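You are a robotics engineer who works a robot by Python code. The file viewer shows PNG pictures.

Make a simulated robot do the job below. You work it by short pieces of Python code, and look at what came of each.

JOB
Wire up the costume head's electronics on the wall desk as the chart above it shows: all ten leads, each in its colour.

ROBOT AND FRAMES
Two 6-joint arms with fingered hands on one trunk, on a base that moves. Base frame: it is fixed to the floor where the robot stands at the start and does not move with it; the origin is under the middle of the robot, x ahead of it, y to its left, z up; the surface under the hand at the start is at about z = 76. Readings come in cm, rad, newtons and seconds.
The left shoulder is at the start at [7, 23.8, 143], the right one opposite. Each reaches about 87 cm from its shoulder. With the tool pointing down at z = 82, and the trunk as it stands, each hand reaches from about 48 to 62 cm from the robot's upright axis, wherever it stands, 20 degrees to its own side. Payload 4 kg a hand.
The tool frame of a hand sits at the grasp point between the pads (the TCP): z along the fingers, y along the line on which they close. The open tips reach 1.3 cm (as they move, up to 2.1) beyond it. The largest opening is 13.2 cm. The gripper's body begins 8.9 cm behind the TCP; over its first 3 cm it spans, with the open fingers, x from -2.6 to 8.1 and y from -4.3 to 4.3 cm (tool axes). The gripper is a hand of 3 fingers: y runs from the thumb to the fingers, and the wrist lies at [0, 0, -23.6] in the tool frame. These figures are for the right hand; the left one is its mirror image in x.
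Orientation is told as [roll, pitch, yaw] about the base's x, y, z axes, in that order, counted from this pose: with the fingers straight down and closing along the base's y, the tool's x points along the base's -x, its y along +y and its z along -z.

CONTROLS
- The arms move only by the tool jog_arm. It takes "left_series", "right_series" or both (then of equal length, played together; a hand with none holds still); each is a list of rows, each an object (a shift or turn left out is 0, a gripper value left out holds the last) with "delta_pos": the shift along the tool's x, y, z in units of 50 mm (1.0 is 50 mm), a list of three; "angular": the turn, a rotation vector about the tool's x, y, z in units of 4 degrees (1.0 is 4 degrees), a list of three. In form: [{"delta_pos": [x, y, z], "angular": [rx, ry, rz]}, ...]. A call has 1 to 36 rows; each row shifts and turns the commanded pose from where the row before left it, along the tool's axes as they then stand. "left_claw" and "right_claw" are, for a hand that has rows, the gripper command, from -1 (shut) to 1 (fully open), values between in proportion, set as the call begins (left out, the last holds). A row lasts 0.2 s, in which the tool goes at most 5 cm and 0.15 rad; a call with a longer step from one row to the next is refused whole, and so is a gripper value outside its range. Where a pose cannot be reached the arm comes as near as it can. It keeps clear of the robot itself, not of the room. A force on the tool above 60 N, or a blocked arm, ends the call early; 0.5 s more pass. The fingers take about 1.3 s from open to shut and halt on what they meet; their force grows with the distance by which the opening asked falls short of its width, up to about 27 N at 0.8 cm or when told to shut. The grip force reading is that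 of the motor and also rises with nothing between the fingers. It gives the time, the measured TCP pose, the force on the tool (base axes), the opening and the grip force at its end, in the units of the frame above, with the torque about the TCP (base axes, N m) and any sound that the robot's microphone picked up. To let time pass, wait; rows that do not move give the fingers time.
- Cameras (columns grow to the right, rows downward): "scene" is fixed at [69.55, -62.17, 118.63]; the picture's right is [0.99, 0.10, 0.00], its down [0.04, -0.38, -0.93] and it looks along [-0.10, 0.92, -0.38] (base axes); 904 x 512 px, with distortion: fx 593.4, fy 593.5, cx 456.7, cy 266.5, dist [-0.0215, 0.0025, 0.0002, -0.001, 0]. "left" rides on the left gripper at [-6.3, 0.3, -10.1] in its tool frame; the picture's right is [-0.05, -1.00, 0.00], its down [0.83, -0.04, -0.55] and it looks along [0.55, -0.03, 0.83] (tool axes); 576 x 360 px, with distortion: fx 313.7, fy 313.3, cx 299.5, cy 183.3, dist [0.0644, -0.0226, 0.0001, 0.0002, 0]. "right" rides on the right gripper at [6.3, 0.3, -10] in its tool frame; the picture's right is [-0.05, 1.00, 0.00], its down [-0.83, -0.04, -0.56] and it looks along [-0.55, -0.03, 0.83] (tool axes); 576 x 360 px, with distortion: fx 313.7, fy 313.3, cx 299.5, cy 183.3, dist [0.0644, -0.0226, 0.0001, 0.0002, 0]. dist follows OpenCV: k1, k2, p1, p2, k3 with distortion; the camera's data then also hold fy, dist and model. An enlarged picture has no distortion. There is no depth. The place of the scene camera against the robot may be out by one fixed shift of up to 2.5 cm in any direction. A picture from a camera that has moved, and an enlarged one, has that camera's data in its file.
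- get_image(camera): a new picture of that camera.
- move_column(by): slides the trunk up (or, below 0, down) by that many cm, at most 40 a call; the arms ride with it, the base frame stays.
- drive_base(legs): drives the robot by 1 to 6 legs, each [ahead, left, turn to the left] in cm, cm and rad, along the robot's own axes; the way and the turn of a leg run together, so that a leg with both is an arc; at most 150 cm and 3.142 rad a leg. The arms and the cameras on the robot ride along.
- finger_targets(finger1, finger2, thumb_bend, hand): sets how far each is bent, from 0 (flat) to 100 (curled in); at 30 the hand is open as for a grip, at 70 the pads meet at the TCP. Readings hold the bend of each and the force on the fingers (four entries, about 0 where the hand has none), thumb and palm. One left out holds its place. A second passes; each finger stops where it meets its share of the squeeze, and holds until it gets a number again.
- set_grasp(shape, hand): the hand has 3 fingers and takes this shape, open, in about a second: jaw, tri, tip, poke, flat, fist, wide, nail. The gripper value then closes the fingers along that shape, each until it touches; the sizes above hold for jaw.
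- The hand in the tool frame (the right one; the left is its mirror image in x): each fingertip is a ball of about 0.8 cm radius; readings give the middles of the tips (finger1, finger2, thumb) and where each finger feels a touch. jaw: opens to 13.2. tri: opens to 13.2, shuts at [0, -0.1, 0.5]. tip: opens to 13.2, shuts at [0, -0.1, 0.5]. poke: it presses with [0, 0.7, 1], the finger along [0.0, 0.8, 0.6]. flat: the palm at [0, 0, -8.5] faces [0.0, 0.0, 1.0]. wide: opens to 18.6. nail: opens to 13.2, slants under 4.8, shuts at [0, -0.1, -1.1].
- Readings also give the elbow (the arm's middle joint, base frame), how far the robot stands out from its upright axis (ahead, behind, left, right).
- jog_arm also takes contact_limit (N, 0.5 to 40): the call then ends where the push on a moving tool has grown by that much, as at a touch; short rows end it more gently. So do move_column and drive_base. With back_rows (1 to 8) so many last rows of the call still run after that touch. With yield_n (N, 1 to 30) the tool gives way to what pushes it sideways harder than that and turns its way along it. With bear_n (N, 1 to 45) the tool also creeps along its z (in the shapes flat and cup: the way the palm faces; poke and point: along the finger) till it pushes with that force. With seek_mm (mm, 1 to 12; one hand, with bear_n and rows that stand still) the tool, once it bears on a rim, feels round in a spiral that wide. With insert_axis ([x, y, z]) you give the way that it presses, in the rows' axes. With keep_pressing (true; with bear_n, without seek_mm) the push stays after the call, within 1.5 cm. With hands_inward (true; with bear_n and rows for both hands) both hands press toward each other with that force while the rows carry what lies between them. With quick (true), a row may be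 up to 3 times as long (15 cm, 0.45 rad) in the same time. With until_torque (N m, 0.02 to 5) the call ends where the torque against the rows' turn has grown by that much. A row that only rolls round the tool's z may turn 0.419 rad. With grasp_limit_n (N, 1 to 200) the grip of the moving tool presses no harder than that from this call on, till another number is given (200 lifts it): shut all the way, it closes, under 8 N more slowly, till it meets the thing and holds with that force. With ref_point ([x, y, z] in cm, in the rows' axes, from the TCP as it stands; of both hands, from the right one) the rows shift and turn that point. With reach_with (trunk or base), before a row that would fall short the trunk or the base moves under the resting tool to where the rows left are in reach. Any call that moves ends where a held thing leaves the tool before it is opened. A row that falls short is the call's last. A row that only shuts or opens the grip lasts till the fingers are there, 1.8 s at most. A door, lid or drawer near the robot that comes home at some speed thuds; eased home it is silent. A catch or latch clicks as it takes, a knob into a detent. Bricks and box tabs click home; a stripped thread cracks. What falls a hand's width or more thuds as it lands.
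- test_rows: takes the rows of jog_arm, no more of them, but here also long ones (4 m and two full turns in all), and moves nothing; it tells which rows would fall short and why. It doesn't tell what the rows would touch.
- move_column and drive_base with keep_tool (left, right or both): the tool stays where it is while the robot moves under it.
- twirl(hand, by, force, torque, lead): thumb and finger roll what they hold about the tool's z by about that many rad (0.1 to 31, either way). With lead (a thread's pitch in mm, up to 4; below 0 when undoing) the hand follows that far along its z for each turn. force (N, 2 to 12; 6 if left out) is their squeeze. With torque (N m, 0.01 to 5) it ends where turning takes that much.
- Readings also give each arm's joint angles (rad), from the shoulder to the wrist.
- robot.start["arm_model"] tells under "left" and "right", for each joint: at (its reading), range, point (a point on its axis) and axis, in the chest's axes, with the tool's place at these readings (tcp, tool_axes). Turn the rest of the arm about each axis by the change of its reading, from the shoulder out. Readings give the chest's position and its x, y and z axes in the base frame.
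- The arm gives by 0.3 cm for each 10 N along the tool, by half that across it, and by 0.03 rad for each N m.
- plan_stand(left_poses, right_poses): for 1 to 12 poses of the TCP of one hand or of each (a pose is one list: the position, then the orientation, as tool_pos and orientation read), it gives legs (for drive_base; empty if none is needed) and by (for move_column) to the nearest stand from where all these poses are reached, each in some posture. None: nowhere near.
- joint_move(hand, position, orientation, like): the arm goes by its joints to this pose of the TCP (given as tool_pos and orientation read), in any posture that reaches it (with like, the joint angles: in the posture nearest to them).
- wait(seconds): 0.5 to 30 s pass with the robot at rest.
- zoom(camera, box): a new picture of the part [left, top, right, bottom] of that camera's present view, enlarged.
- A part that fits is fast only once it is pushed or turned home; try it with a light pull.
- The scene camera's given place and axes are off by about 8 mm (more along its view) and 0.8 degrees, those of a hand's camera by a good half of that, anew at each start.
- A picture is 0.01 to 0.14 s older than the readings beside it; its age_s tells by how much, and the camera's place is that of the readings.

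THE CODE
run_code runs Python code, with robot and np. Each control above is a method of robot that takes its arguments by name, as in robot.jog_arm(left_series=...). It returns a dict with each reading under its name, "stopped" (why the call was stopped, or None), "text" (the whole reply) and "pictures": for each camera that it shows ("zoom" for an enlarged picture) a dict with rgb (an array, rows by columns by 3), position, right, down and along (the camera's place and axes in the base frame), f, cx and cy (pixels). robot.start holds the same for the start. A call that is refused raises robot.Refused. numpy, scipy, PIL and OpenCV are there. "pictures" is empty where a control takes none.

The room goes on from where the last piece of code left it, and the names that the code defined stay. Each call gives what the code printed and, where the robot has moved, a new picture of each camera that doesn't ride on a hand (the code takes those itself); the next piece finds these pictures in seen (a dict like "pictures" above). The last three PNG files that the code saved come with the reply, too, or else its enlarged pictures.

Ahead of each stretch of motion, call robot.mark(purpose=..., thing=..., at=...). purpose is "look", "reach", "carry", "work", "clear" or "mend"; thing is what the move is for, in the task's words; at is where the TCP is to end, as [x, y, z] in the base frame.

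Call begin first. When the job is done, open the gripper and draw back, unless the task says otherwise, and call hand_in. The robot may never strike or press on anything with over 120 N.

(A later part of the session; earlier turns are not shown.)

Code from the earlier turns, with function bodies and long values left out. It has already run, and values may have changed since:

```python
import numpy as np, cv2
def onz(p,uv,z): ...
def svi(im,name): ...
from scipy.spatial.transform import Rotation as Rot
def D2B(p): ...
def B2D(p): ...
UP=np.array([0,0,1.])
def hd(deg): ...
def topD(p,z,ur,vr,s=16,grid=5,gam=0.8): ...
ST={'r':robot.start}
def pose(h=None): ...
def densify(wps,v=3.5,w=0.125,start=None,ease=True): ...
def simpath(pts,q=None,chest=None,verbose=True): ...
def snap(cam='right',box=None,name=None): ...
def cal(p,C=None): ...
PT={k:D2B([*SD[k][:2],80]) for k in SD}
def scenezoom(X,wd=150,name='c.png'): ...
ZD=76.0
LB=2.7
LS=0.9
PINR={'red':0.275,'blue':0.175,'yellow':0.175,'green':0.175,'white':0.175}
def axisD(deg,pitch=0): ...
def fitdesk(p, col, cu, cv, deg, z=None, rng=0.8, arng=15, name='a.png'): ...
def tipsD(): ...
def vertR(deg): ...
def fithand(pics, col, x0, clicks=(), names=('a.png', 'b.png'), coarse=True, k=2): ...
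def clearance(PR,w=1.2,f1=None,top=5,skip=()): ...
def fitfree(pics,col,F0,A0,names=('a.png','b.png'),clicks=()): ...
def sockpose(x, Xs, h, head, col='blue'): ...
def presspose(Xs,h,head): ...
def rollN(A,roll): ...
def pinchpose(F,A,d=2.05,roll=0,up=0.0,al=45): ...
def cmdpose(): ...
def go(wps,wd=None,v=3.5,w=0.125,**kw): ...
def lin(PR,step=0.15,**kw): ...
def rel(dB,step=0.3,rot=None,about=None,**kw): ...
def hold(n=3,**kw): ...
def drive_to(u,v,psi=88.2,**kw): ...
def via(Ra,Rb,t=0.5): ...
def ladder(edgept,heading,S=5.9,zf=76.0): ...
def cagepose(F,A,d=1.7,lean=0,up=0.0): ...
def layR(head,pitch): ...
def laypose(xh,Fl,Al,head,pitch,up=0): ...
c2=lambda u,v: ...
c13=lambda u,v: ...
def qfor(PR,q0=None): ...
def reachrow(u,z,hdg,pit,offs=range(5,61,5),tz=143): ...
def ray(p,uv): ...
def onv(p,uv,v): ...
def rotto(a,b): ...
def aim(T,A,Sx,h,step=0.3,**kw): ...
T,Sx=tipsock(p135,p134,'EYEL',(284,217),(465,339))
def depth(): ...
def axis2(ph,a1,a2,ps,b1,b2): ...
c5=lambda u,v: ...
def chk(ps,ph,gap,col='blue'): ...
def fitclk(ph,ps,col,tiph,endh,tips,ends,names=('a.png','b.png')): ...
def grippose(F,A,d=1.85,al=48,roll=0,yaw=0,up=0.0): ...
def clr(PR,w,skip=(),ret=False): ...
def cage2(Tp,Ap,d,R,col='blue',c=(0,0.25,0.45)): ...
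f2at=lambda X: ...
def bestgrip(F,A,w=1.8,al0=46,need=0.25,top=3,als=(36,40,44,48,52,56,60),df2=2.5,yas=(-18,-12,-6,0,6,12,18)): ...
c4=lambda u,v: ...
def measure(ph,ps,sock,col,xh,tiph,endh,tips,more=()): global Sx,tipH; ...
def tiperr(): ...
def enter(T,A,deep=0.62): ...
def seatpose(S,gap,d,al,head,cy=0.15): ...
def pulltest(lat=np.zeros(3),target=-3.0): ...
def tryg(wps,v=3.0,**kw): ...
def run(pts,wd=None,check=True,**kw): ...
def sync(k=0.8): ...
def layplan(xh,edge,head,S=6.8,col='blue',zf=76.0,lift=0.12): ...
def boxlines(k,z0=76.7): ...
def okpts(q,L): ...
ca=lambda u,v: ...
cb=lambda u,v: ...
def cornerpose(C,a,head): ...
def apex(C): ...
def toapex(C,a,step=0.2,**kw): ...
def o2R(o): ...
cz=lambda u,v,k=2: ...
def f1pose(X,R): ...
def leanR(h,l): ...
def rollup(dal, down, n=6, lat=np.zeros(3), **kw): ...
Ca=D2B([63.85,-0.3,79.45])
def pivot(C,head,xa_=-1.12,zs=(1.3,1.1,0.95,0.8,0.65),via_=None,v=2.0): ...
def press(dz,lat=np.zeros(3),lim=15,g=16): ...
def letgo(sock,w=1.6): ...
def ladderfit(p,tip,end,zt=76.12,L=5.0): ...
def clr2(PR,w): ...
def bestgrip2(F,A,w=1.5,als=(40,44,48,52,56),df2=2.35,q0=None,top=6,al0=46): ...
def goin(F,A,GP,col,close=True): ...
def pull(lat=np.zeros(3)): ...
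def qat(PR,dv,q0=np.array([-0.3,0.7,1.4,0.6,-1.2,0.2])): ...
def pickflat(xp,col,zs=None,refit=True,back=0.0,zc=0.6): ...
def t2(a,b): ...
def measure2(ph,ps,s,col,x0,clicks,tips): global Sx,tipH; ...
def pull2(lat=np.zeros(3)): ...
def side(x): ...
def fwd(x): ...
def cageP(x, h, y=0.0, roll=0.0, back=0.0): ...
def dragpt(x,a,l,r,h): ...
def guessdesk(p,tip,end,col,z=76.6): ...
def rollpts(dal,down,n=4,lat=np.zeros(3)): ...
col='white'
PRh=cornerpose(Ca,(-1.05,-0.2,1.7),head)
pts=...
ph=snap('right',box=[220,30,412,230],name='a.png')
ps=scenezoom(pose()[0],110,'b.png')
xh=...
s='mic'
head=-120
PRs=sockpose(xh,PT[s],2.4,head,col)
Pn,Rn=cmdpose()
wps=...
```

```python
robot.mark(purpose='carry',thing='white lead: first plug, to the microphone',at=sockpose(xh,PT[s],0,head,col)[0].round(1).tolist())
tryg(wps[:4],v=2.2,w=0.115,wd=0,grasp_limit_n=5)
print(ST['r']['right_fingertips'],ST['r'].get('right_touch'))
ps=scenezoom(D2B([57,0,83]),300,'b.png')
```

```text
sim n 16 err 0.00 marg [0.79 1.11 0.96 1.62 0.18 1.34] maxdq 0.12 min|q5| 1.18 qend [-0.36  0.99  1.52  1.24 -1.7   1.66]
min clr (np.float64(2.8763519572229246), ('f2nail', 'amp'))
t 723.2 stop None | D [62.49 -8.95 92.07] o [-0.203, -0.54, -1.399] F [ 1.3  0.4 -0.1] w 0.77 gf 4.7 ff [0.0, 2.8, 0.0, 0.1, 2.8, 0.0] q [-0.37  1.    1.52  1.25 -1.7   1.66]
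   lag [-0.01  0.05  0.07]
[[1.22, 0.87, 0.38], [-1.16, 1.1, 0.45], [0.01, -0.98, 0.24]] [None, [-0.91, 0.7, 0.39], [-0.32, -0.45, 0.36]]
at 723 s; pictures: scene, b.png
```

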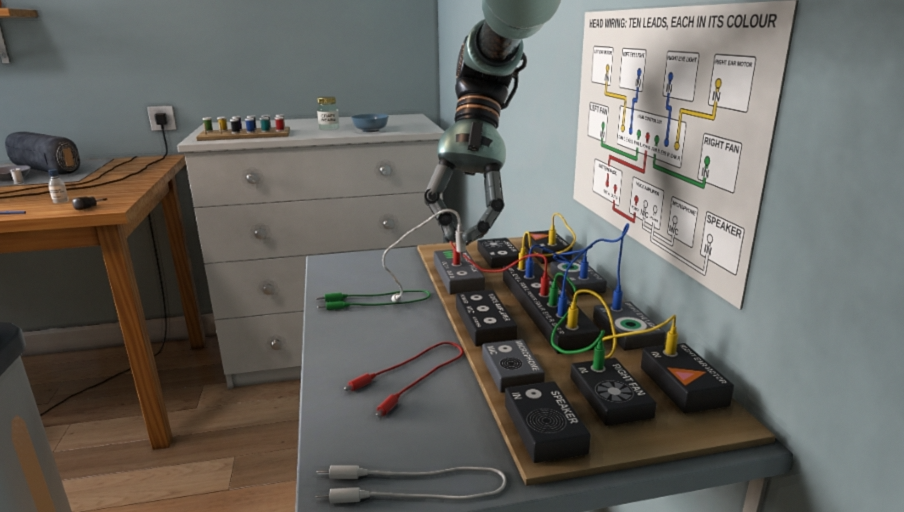

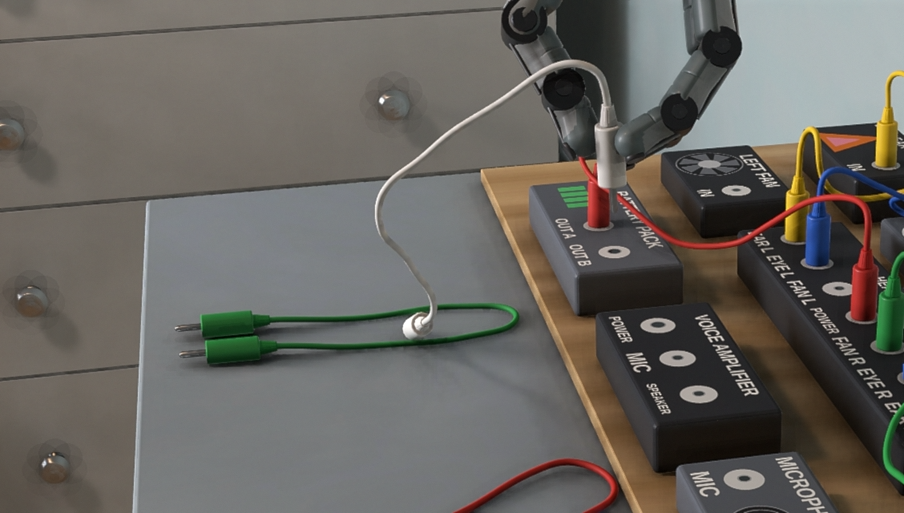

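```python
tryg([(D2B([65.2,-15,92.2]),PRs[1]),(PRs[0]+D2B([0.2,-0.8,7.3]),PRs[1]),(PRs[0]+D2B([0,-0.3,3.0]),PRs[1]),PRs],v=2.2,wd=0,grasp_limit_n=5)
print(ST['r']['right_fingertips'])
ph=snap('right',box=[220,30,412,230],name='a.png'); ps=scenezoom(PT[s]+UP*2.5,120,'b.png')
```

```text
sim n 9 err 0.01 marg [0.38 1.27 0.95 1.3  0.35 1.34] maxdq 0.15 min|q5| 1.32 qend [-0.41  0.88  1.24  1.13 -1.52  1.4 ]
min clr (np.float64(3.2830246545024124), ('f1nail', 'mic'))
t 725.7 stop None | D [ 66.28 -16.51  83.37] o [-0.203, -0.533, -1.399] F [-1.2 -0.5  0.2] w 0.55 gf 5.2 ff [0.1, 2.6, 0.0, 0.0, 2.6, 0.0] q [-0.41  0.87  1.23  1.13 -1.52  1.39]
   lag [-0.02  0.04 -0.32]
[[1.22, 0.87, 0.38], [-1.17, 1.24, 0.47], [-0.02, -0.92, 0.37]]
at 726 s; pictures: scene, a.png, b.png
```

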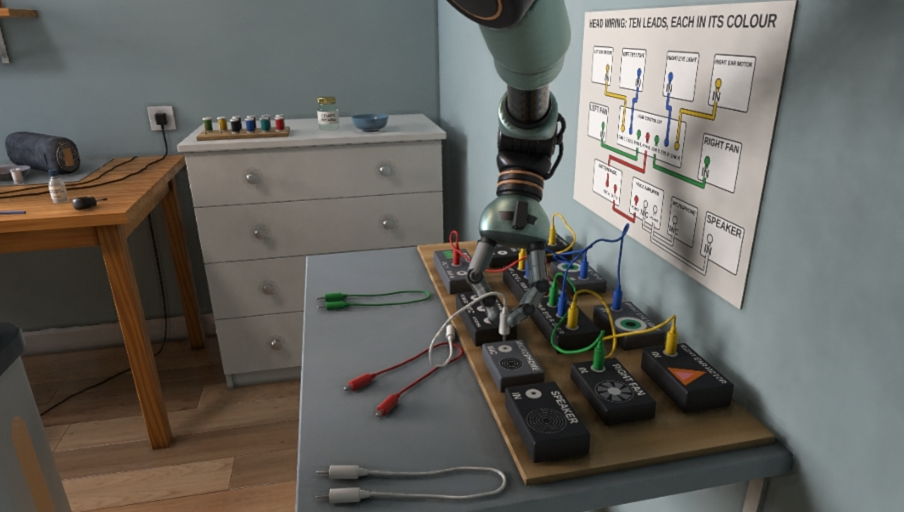

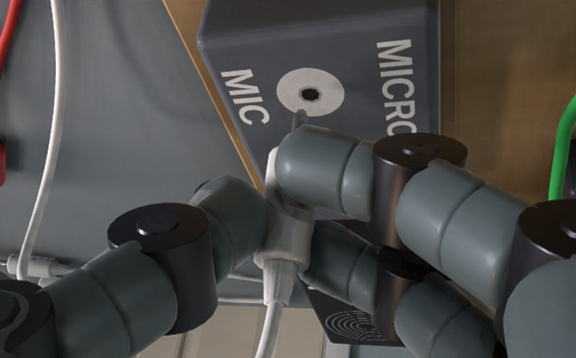

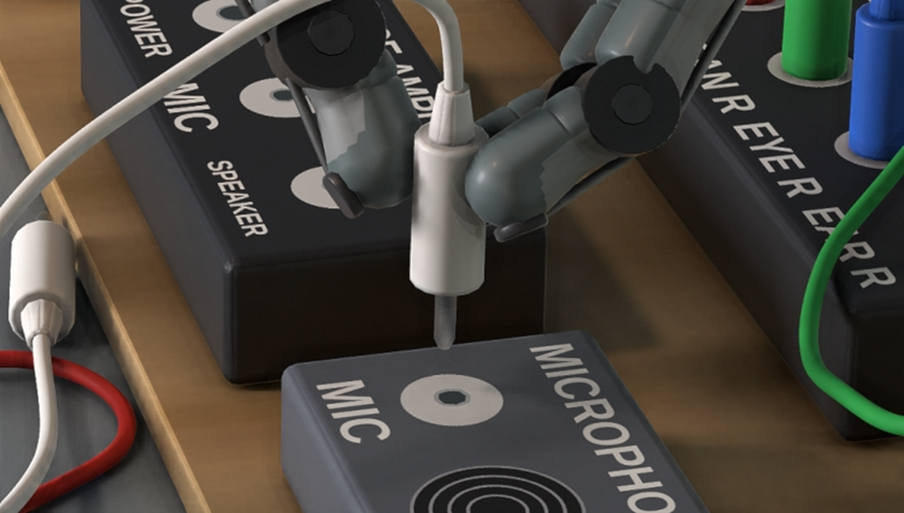

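```python
PINR['white']=PINR['blue']
T,A,xh=measure(ph,ps,s,col,xh,(301,109),(275,304),(444,349),more=[(1,'end',(453,88))])
robot.mark(purpose='work',thing='white plug into the microphone',at=sockpose(xh,Sx,0,head,col)[0].round(1).tolist())
d=enter(T,A)
ph=snap('right'); ps=scenezoom(PT[s]+UP*1.5,90,'b.png');chk(ps,ph,1.4-d,col);print(ST['r']['right_fingertips'],ST['r'].get('right_touch'))
```

```text
tip-socket [-0.05  0.32  0.79] [[309.7, 93.0], [451.4, 399.4]]
in hand [-0.16  0.39  0.93 34.49  9.41] score [np.float64(0.12), np.float64(0.28)] click 0.054
   tip s 0.41 dist 1.51 [ 1.16  0.41 -0.88]
   tip s -0.80 dist 1.15 [-0.56  0.98  0.19]
   tip s -0.59 dist 1.30 [ 0.47 -1.21 -0.08]
axis [ 0.005  0.06  -0.998] sock-PT [ 0.07  0.02 -0.03]
t 726.5 stop None | D [ 66.35 -16.64  83.1 ] o [-0.2, -0.591, -1.401] F [ 0.7  0.1 -0.3] w 0.53 gf 4.8 ff [0.3, 3.5, 0.0, 0.0, 3.2, 0.0] q [-0.34  0.83  1.16  1.05 -1.59  1.37]
   lag [-0.01  0.    0.01]
   tip rel socket [-0.01 -0.01  0.55]
t 728.2 stop None | D [ 66.42 -16.66  82.09] o [-0.197, -0.59, -1.4] F [1.  1.9 3.3] w 0.54 gf 4.9 ff [4.2, 3.6, 0.0, 0.1, 3.5, 0.0] q [-0.3   0.8   1.1   1.01 -1.59  1.34]
   lag [ 0.06 -0.03  0.17]
   tip rel socket [ 0.08 -0.03 -0.46]
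[[1.25, 0.72, 0.25], [-1.17, 1.24, 0.47], [-0.01, -0.9, 0.41]] [[0.76, 0.47, 1.21], [-0.88, 0.8, 0.52], [-0.25, -0.16, 0.4]]
at 728 s; pictures: scene, a.png, b.png
```

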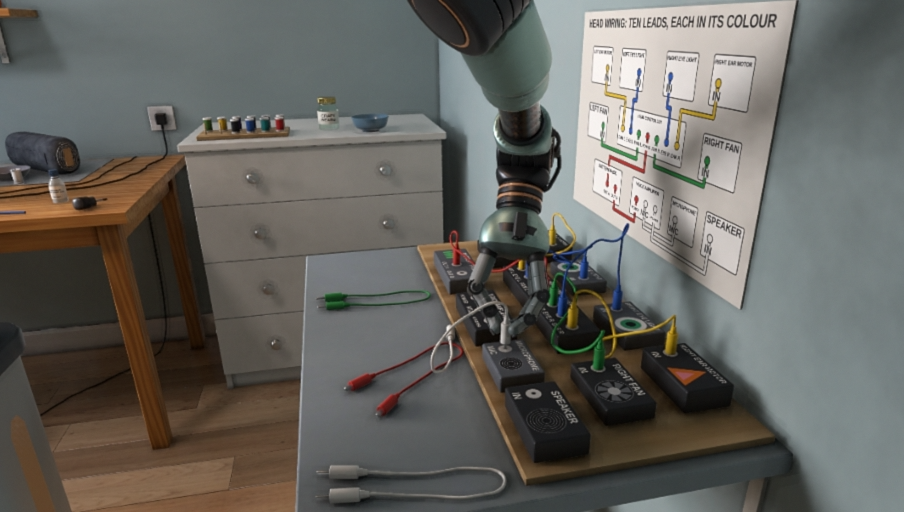

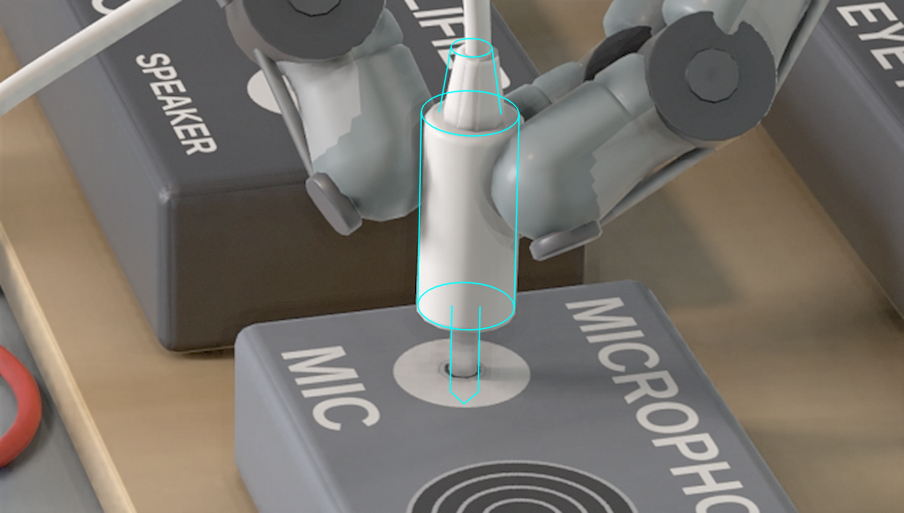

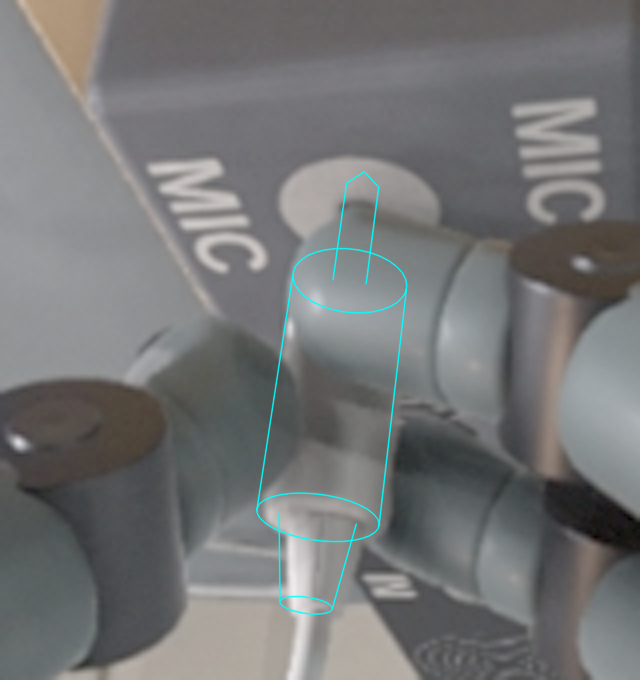

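```python
def latc(ky=0.2,kx=0.06):
    R=pose()[1];y=R[:,1].copy();y[2]=0;y/=np.linalg.norm(y);x=R[:,0].copy();x[2]=0;x/=np.linalg.norm(x);return -ky*y-kx*x
run(rollpts(12,0.35,n=4),wd=0,grasp_limit_n=8)
ps=scenezoom(PT[s]+UP*1.5,90,'c.png');print(ST['r']['right_fingertips'],ST['r'].get('right_touch'),tipsD()[:,2]-Sx[2])
press(1.35,lat=latc(0.2,0.0),lim=16)
ph=snap('right'); ps=scenezoom(PT[s]+UP*1.5,90,'b.png');chk(ps,ph,0,col)
```

```text
t 729.5 stop None | D [ 66.37 -16.64  82.03] o [-0.122, -0.398, -1.44] F [-0.9  0.2  4.9] w 0.5 gf 7.8 ff [0.1, 6.0, 0.1, 0.0, 6.9, 0.0] q [-0.56  0.91  1.35  1.14 -1.3   1.48]
   lag [0.02 0.02 0.29]
[[1.18, 0.45, 0.16], [-1.2, 1.2, 0.47], [0.04, -0.82, 0.36]] [None, [-0.88, 0.9, 0.37], [-0.28, -0.22, 0.33]] [2.2925471 2.8425471 2.6925471]
t 732.0 stop None | D [ 66.06 -16.64  81.11] o [-0.12, -0.401, -1.443] F [-0.5  0.3 16.5] w 0.35 gf 16.3 ff [0.0, 14.5, 0.1, 0.0, 16.9, 0.0] q [-0.52  0.87  1.31  1.1  -1.31  1.45]
   lag [-0.09 -0.02  0.72]
[[1.16, 0.21, 0.22], [-1.18, 1.29, 0.56], [0.06, -0.58, 0.21]] [None, [-0.89, 0.93, 0.46], [-0.17, -0.12, 0.32]] [1.3425471 1.8325471 1.8725471]
at 732 s; pictures: scene, c.png, a.png, b.png
```

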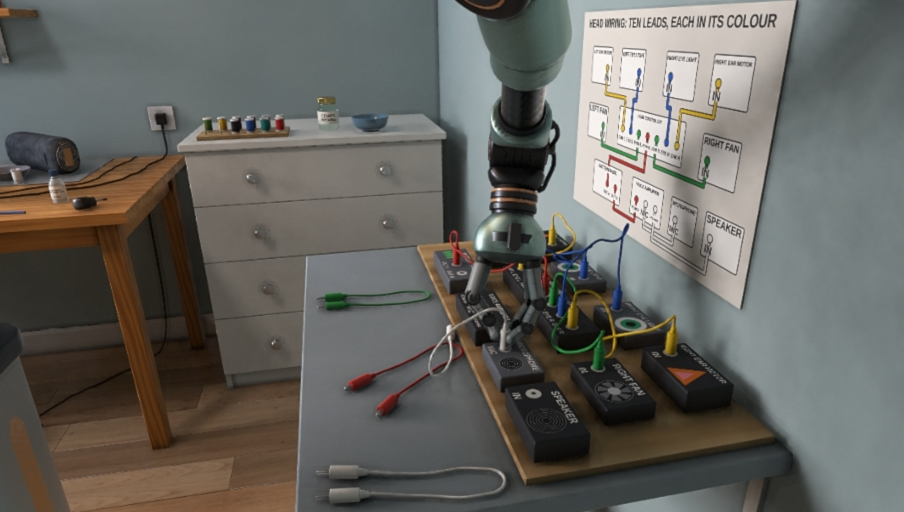

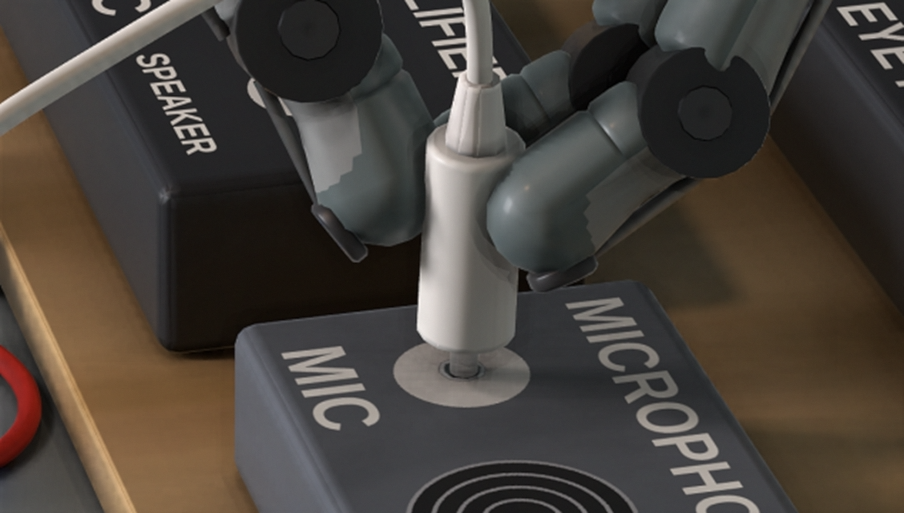

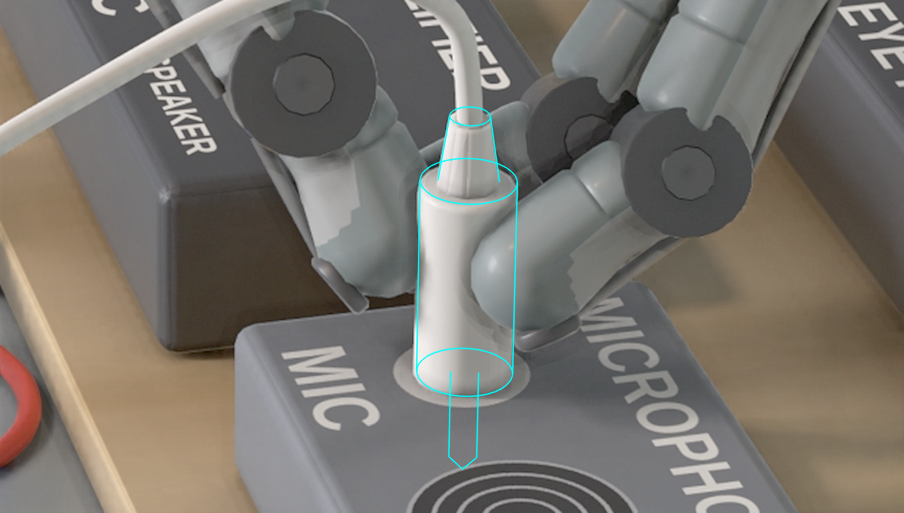

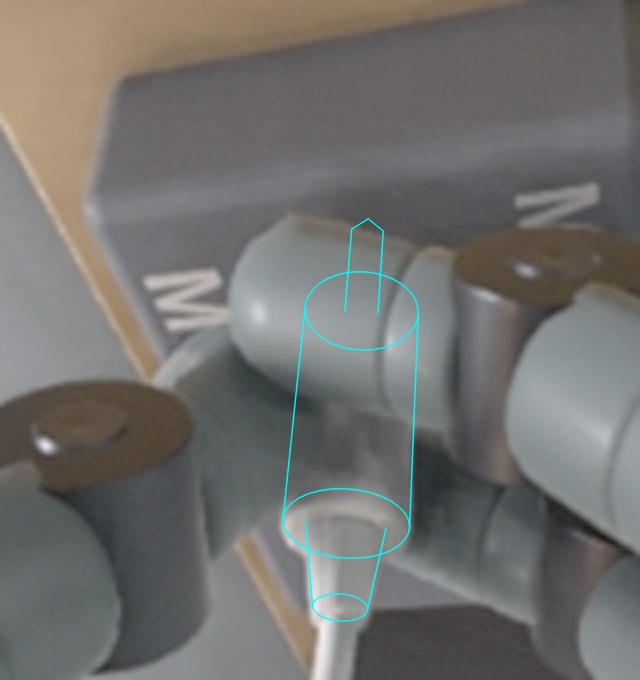

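```python
fz=pull2(-latc(0.1,0));print('pull',fz)
ph=snap('right'); ps=scenezoom(PT[s]+UP*1.5,90,'b.png');chk(ps,ph,0,col)
ps2=scenezoom(D2B([61,-10,78]),150,'c.png')
svi(topD(cal(ps2),76.6,(52,67),(-20,0),s=40,grid=1),'b.png')
```

```text
t 733.2 stop None | D [ 66.3  -16.59  81.37] o [-0.124, -0.396, -1.441] F [-0.2  2.1 -4.3] w 0.24 gf 8.7 ff [0.0, 6.9, 0.0, 0.0, 8.0, 0.0] q [-0.54  0.89  1.34  1.12 -1.3   1.47]
   lag [ 0.05  0.05 -0.1 ]
pull -4.3
at 733 s; pictures: scene, a.png, c.png, b.png
```

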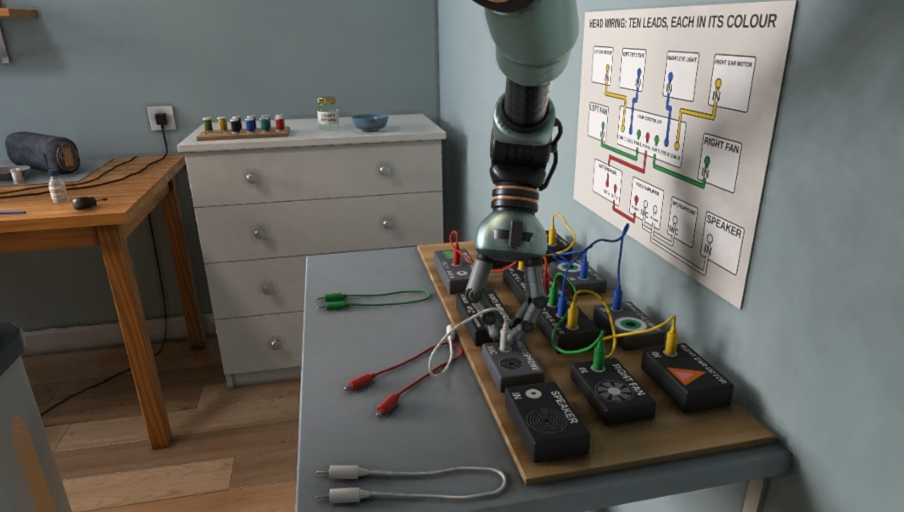

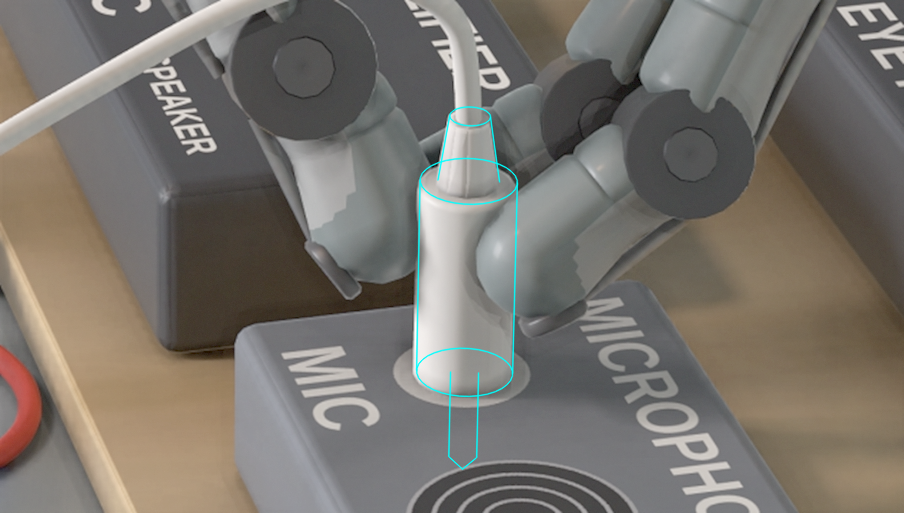

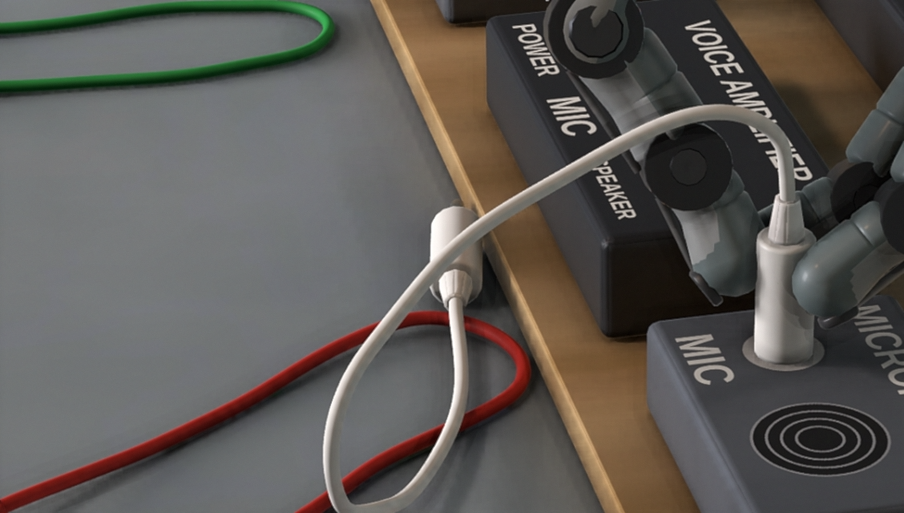

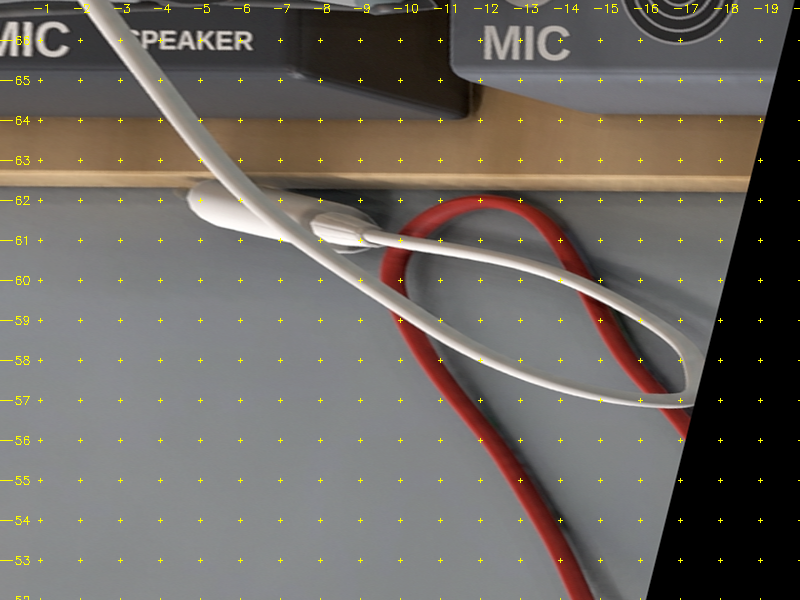

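```python
q2=cal(ps2);Ep=B2D(onz(q2,(456,297),76.6)[0]);Fp=B2D(onz(q2,(456,226),76.6)[0]);print(Ep,Fp)
d=(Fp-Ep)[:2];d/=np.linalg.norm(d);xp=np.r_[Ep[:2]+d*(LS+LB/2),np.degrees(np.arctan2(d[1],d[0]))];print(xp,LS)
def rollP(x,rho,zt=1.25,yt=0.0,back=0.):
    # plug's centre sits at tool (0,yt,zt); wrist leans rho deg to the thumb side
    R=vertR(x[2])@Rot.from_rotvec([np.radians(-rho),0,0]).as_matrix();c=x[:2]-fwd(x)*back
    return D2B([c[0],c[1],ZD+0.6])-R@np.array([0,yt,zt]),R
for rho in (20,25,30,35,40):
    for w,zt in ((0.6,1.3),):
        PR=rollP(xp,rho,zt);print(rho,qfor(PR),[B2D(PR[0]+PR[1]@np.array(t)).round(2) for t in ((1.2,1.1,.5),(-1.2,1.1,.5),(0,-1.1,.4))]);clearance(PR,w)
```

```text
[61.1840539  -9.06744134 76.6       ] [61.92243404 -5.69001868 76.6       ]
[61.66460414 -6.86935775 77.66789161] 0.9
20 (array([-0.45899539,  0.46001989,  1.59660914,  0.08811698, -1.22930562,
        1.90754273]), np.float64(0.009459899505164807), np.float64(0.6929246065909104)) [array([62.66, -5.86, 77.73]), array([62.15, -8.2 , 77.73]), array([60.35, -6.58, 77.07])]
clear [('f1_0', 'amp', -0.59), ('f1_1', 'amp', -0.59), ('f1nail', 'board', -0.25), ('f2_0', 'amp', -0.17), ('f2_1', 'amp', -0.17)]
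25 (array([-0.43559073,  0.39082304,  1.58166151, -0.06387355, -1.26534099,
        1.92363615]), np.float64(0.00012353073044524927), np.float64(0.7163292727963835)) [array([62.56, -5.84, 77.79]), array([62.05, -8.18, 77.79]), array([60.32, -6.58, 76.95])]
clear [('f1_0', 'amp', -0.29), ('f1_1', 'amp', -0.29), ('thnail', 'desk', -0.23), ('f1nail', 'board', -0.17), ('f1_0', 'board', 0.05)]
30 (array([-0.41069053,  0.32403789,  1.55406549, -0.21358547, -1.29079174,
        1.94006168]), np.float64(0.0017768799696162973), np.float64(0.7163382624884411)) [array([62.46, -5.82, 77.84]), array([61.95, -8.16, 77.84]), array([60.29, -6.57, 76.83])]
clear [('thnail', 'desk', -0.33), ('f1nail', 'board', -0.1), ('th_0', 'desk', -0.01), ('f1_0', 'amp', 0.0), ('f1_1', 'amp', 0.0)]
35 (array([-0.38377033,  0.26140946,  1.51325397, -0.36030735, -1.30724429,
        1.96164985]), np.float64(4.666603210716195e-05), np.float64(0.6628394558236967)) [array([62.35, -5.79, 77.89]), array([61.84, -8.14, 77.89]), array([60.28, -6.57, 76.71])]
clear [('thnail', 'desk', -0.43), ('th_0', 'desk', -0.13), ('f1nail', 'board', -0.03), ('f1_0', 'board', 0.2), ('f1_0', 'amp', 0.26)]
40 (array([-0.35441154,  0.2046485 ,  1.45930839, -0.5026865 , -1.31785391,
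        1.99196353]), np.float64(0.00033162359831823813), np.float64(0.6060785030570144)) [array([62.24, -5.77, 77.92]), array([61.73, -8.11, 77.92]), array([60.28, -6.57, 76.58])]
clear [('thnail', 'desk', -0.53), ('th_0', 'desk', -0.26), ('f1nail', 'board', 0.05), ('f1_0', 'board', 0.27), ('f2nail', 'board', 0.45)]
at 733 s; pictures: none, as the robot has not moved
```

```python
letgo(s,w=1.6)
Pn,Rn=cmdpose()
run([(Pn-Rn[:,2]*t+UP*0.1*t+D2B([0.05,0.2,0])*t,Rn) for t in (0.5,1.3,2.3,3.4)],wd=1.6)
PRg=rollP(xp,31,1.45);PRh=(PRg[0]-PRg[1][:,2]*3.0+UP*0.5,PRg[1])
robot.mark(purpose='reach',thing='white lead: second plug, at the board edge',at=PRg[0].round(1).tolist())
Pn,Rn=cmdpose();print(B2D(Pn),B2D(PRh[0]))
tryg([(D2B([65,-9.5,85.8]),via(Rn,PRh[1],0.3)),(D2B([60.3,-6.8,83.8]),via(Rn,PRh[1],0.9)),PRh],v=2.4,wd=0.5)
ph=snap('right');ps=scenezoom(D2B([xp[0],xp[1],77.5]),90,'b.png')
F,A=fitfree([ph,ps],col,D2B([*(xp[:2]+fwd(xp)*1.35),76.6]),axisD(xp[2],0))
phz=snap('right',box=[220,20,400,190],name='c.png')
```

```text
t 734.3 stop None | D [ 66.31 -16.64  81.42] o [-0.124, -0.398, -1.441] F [-1.2  0.7  0. ] w 1.63 gf 0.1 ff [0.1, 0.0, 0.0, 0.0, 0.0, 0.0] q [-0.54  0.89  1.33  1.12 -1.3   1.47]
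   lag [0.07 0.   0.1 ]
t 735.5 stop None | D [ 67.03 -14.79  84.87] o [-0.123, -0.396, -1.441] F [ 0.9  0.1 -1.1] w 1.62 gf 0.1 ff [0.1, 0.1, 0.0, 0.1, 0.1, 0.1] q [-0.58  1.01  1.42  1.23 -1.31  1.53]
   lag [-0.07 -0.03  0.04]
[ 67.06292451 -14.7723379   84.85115906] [59.42556837 -6.37985444 80.91439449]
sim n 9 err 0.01 marg [0.59 0.71 0.71 1.71 0.5  1.06] maxdq 0.25 min|q5| 1.33 qend [-0.44  0.31  1.69 -0.24 -1.4   1.93]
min clr (np.float64(2.737573828430297), ('f1nail', 'amp'))
t 737.8 stop None | D [59.31 -6.34 80.97] o [0.544, 0.001, -1.473] F [-0.5 -0.2 -0.3] w 0.46 gf 0.1 ff [0.1, 0.0, 0.0, 0.0, 0.1, 0.1] q [-0.45  0.31  1.7  -0.25 -1.4   1.93]
   lag [-0.11  0.04  0.06]
in hand [-0.37 -0.1   4.76 82.62 -3.  ] score [np.float64(0.2), np.float64(0.27)] click 0.0
   tip s 0.93 dist 4.60 [ 0.63  1.17 -4.41]
   tip s -1.41 dist 4.22 [ 0.58  0.94 -4.08]
   tip s -0.10 dist 4.48 [ 0.51 -0.97 -4.34]
front [61.88 -5.9  76.57] heading 76.4 down 7.8
at 738 s; pictures: scene, a.png, b.png, c.png
```

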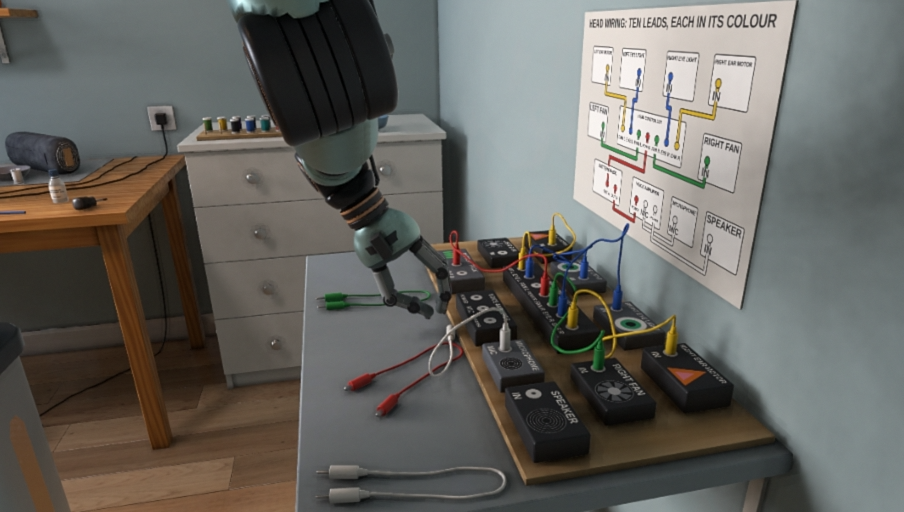

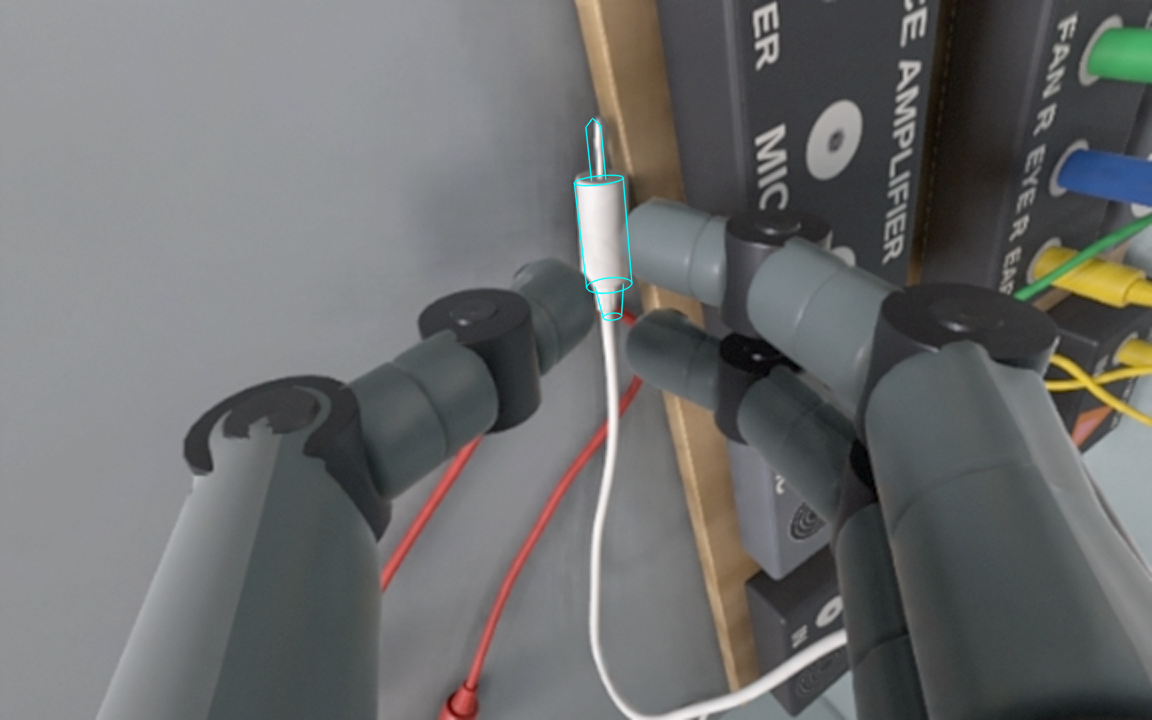

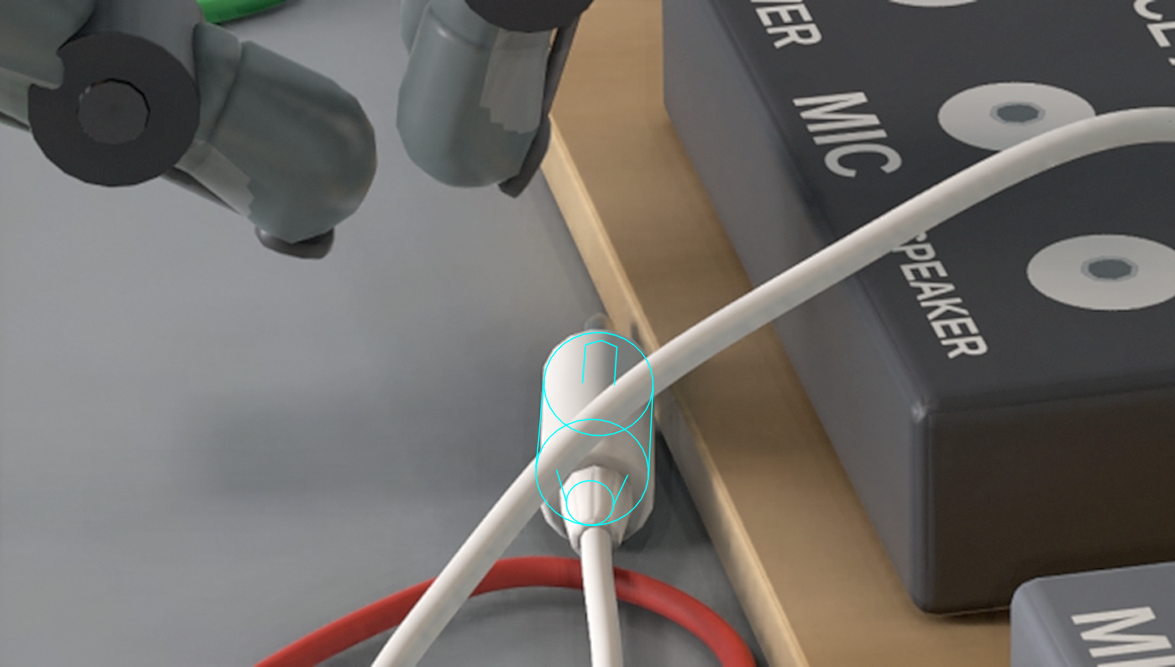

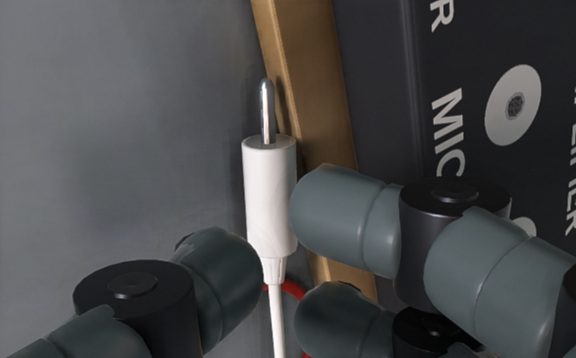

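```python
xg=guessdesk(phz,(267,78),(275,286),col);print(xg)
xp=fitdesk(phz,col,*xg,rng=0,arng=0,name='a.png')
q=cal(phz);print('board top edge',[B2D(onz(q,uv,76.95)[0]).round(2) for uv in ((267,0),(303,135))])
PRg=rollP(xp,29,1.39,-0.05,0.1);clearance(PRg,0.5)
z=PRg[1][:,2];off=(cmdpose()[0]-pose()[0])*0.5
go([(PRg[0]+off-z*1.3,PRg[1])],v=1.0)
off=(cmdpose()[0]-pose()[0])*0.6
run([(PRg[0]+off-z*t,PRg[1]) for t in (0.8,0.45,0.2,0.05,-0.08,-0.18)],contact_limit=2.0)
print(tipsD(),ST['r'].get('right_touch'),ST['r']['right_fingertips'])
ph=snap('right',box=[200,50,400,200],name='b.png');ps=scenezoom(D2B([xp[0],xp[1],78]),90,'c.png')
```

```text
len 5.17
[61.69080716 -7.27987951 76.95824253]
plug centre [61.62 -7.32 77.32] score 0.29
board top edge [array([62.55, -2.96, 76.95]), array([62.72, -5.93, 76.95])]
clear [('thnail', 'desk', -0.18), ('f1nail', 'board', -0.0), ('f1_0', 'amp', 0.07), ('f1_1', 'amp', 0.07), ('th_0', 'desk', 0.14)]
t 738.9 stop None | D [60.42 -7.26 78.96] o [0.509, 0.001, -1.48] F [ 0.6  0.4 -0.3] w 0.46 gf 0.0 ff [0.0, 0.1, 0.0, 0.0, 0.0, 0.1] q [-0.45  0.35  1.63 -0.18 -1.32  1.95]
   lag [ 0.03 -0.11 -0.  ]
t 740.7 stop stopped in row 6 (right hand): the force on the tool changed by as much as was asked; the commanded pose now lies on the row's line, as far along as the tool got | D [61.02 -7.26 77.94] o [0.509, 0.001, -1.479] F [ 0.4  1.2 -0.7] w 0.37 gf 0.1 ff [0.0, 0.0, 0.1, 0.0, 0.8, 0.0] q [-0.44  0.35  1.58 -0.18 -1.28  1.95]
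[[62.38 -6.35 78.03]
 [61.85 -8.77 78.08]
 [60.31 -7.06 77.07]] [None, None, [-0.07, -1.27, 1.46]] [[1.19, 1.02, 0.47], [-1.29, 1.07, 0.43], [0.04, -1.07, 0.4]]
at 741 s; pictures: scene, a.png, b.png, c.png
```

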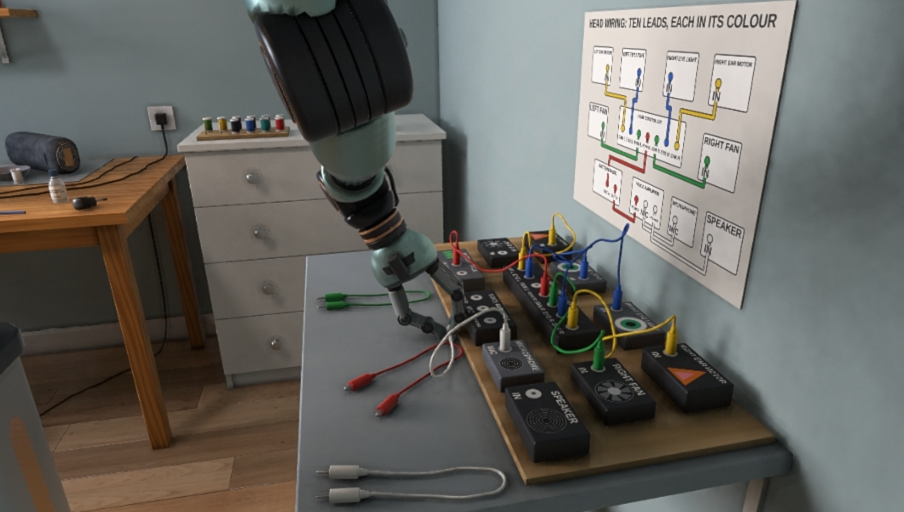

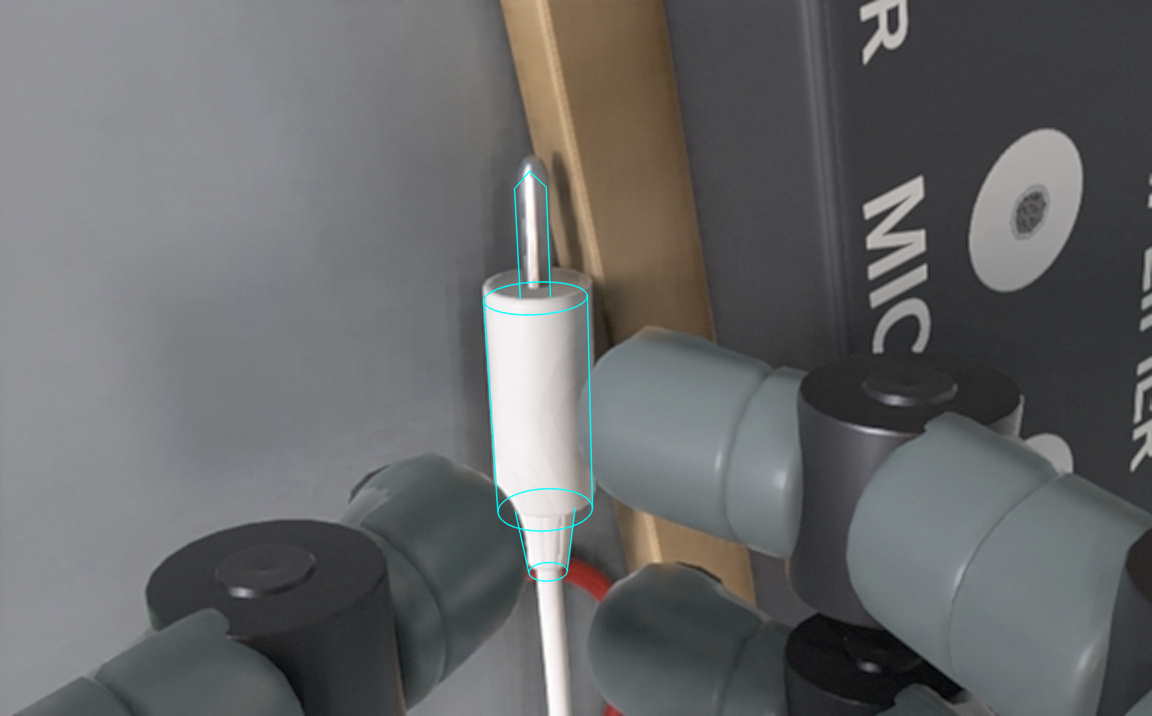

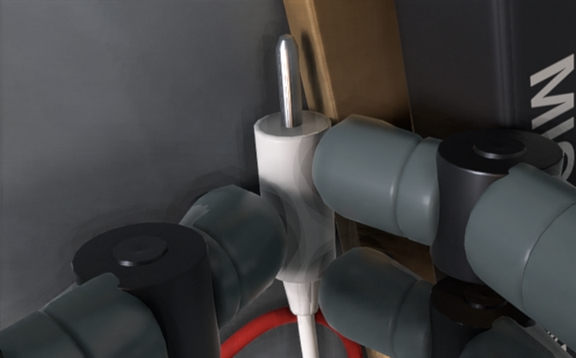

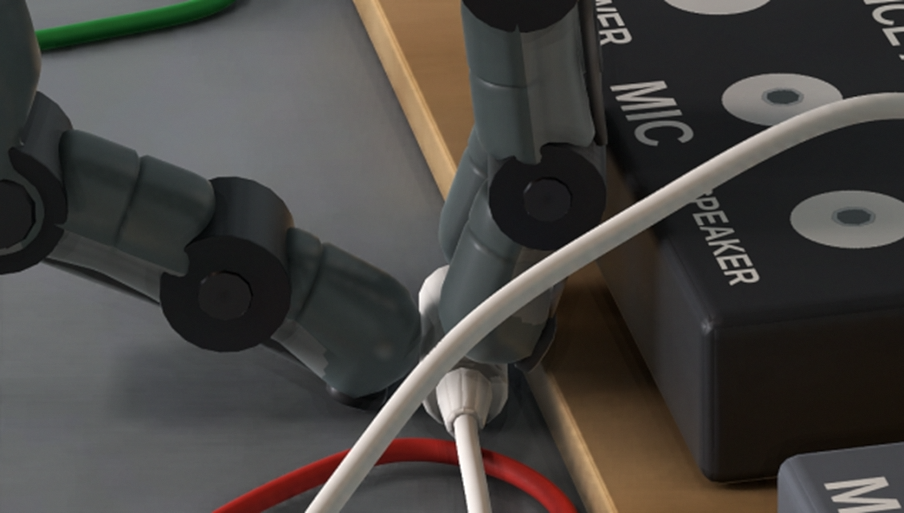

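```python
xp=np.array([61.66,-7.2,77.3])
robot.mark(purpose='work',thing='white plug: slide it away from the board edge',at=rollP(np.array([57.8,-2.1,133]),0,1.35)[0].round(1).tolist())
run([rollP(xp,26.5,1.5,-0.08),rollP(xp,24,1.42,-0.08),rollP(xp,23,1.33,-0.08),rollP(xp,22.5,1.26,-0.08)],contact_limit=2.0)
print(tipsD(),ST['r'].get('right_touch'),ST['r']['right_fingertips'])
ph=snap('right',box=[200,50,400,200],name='b.png');ps=scenezoom(D2B([xp[0],xp[1],78]),90,'c.png')
```

```text
t 741.8 stop stopped in row 3 (right hand): the force on the tool changed by as much as was asked; the commanded pose now lies on the row's line, as far along as the tool got | D [60.93 -7.1  78.06] o [0.459, -0.002, -1.468] F [-0.7  1.   0.2] w 0.55 gf 0.1 ff [0.6, 0.0, 0.1, 0.1, 0.0, 0.0] q [-0.45  0.38  1.59 -0.09 -1.27  1.93]
[[62.28 -6.17 78.09]
 [61.78 -8.6  78.15]
 [60.08 -6.97 77.11]] [[1.3, 3.1, -0.3], None, None] [[1.19, 1.02, 0.47], [-1.29, 1.07, 0.43], [-0.05, -1.19, 0.47]]
at 742 s; pictures: scene, b.png, c.png
```

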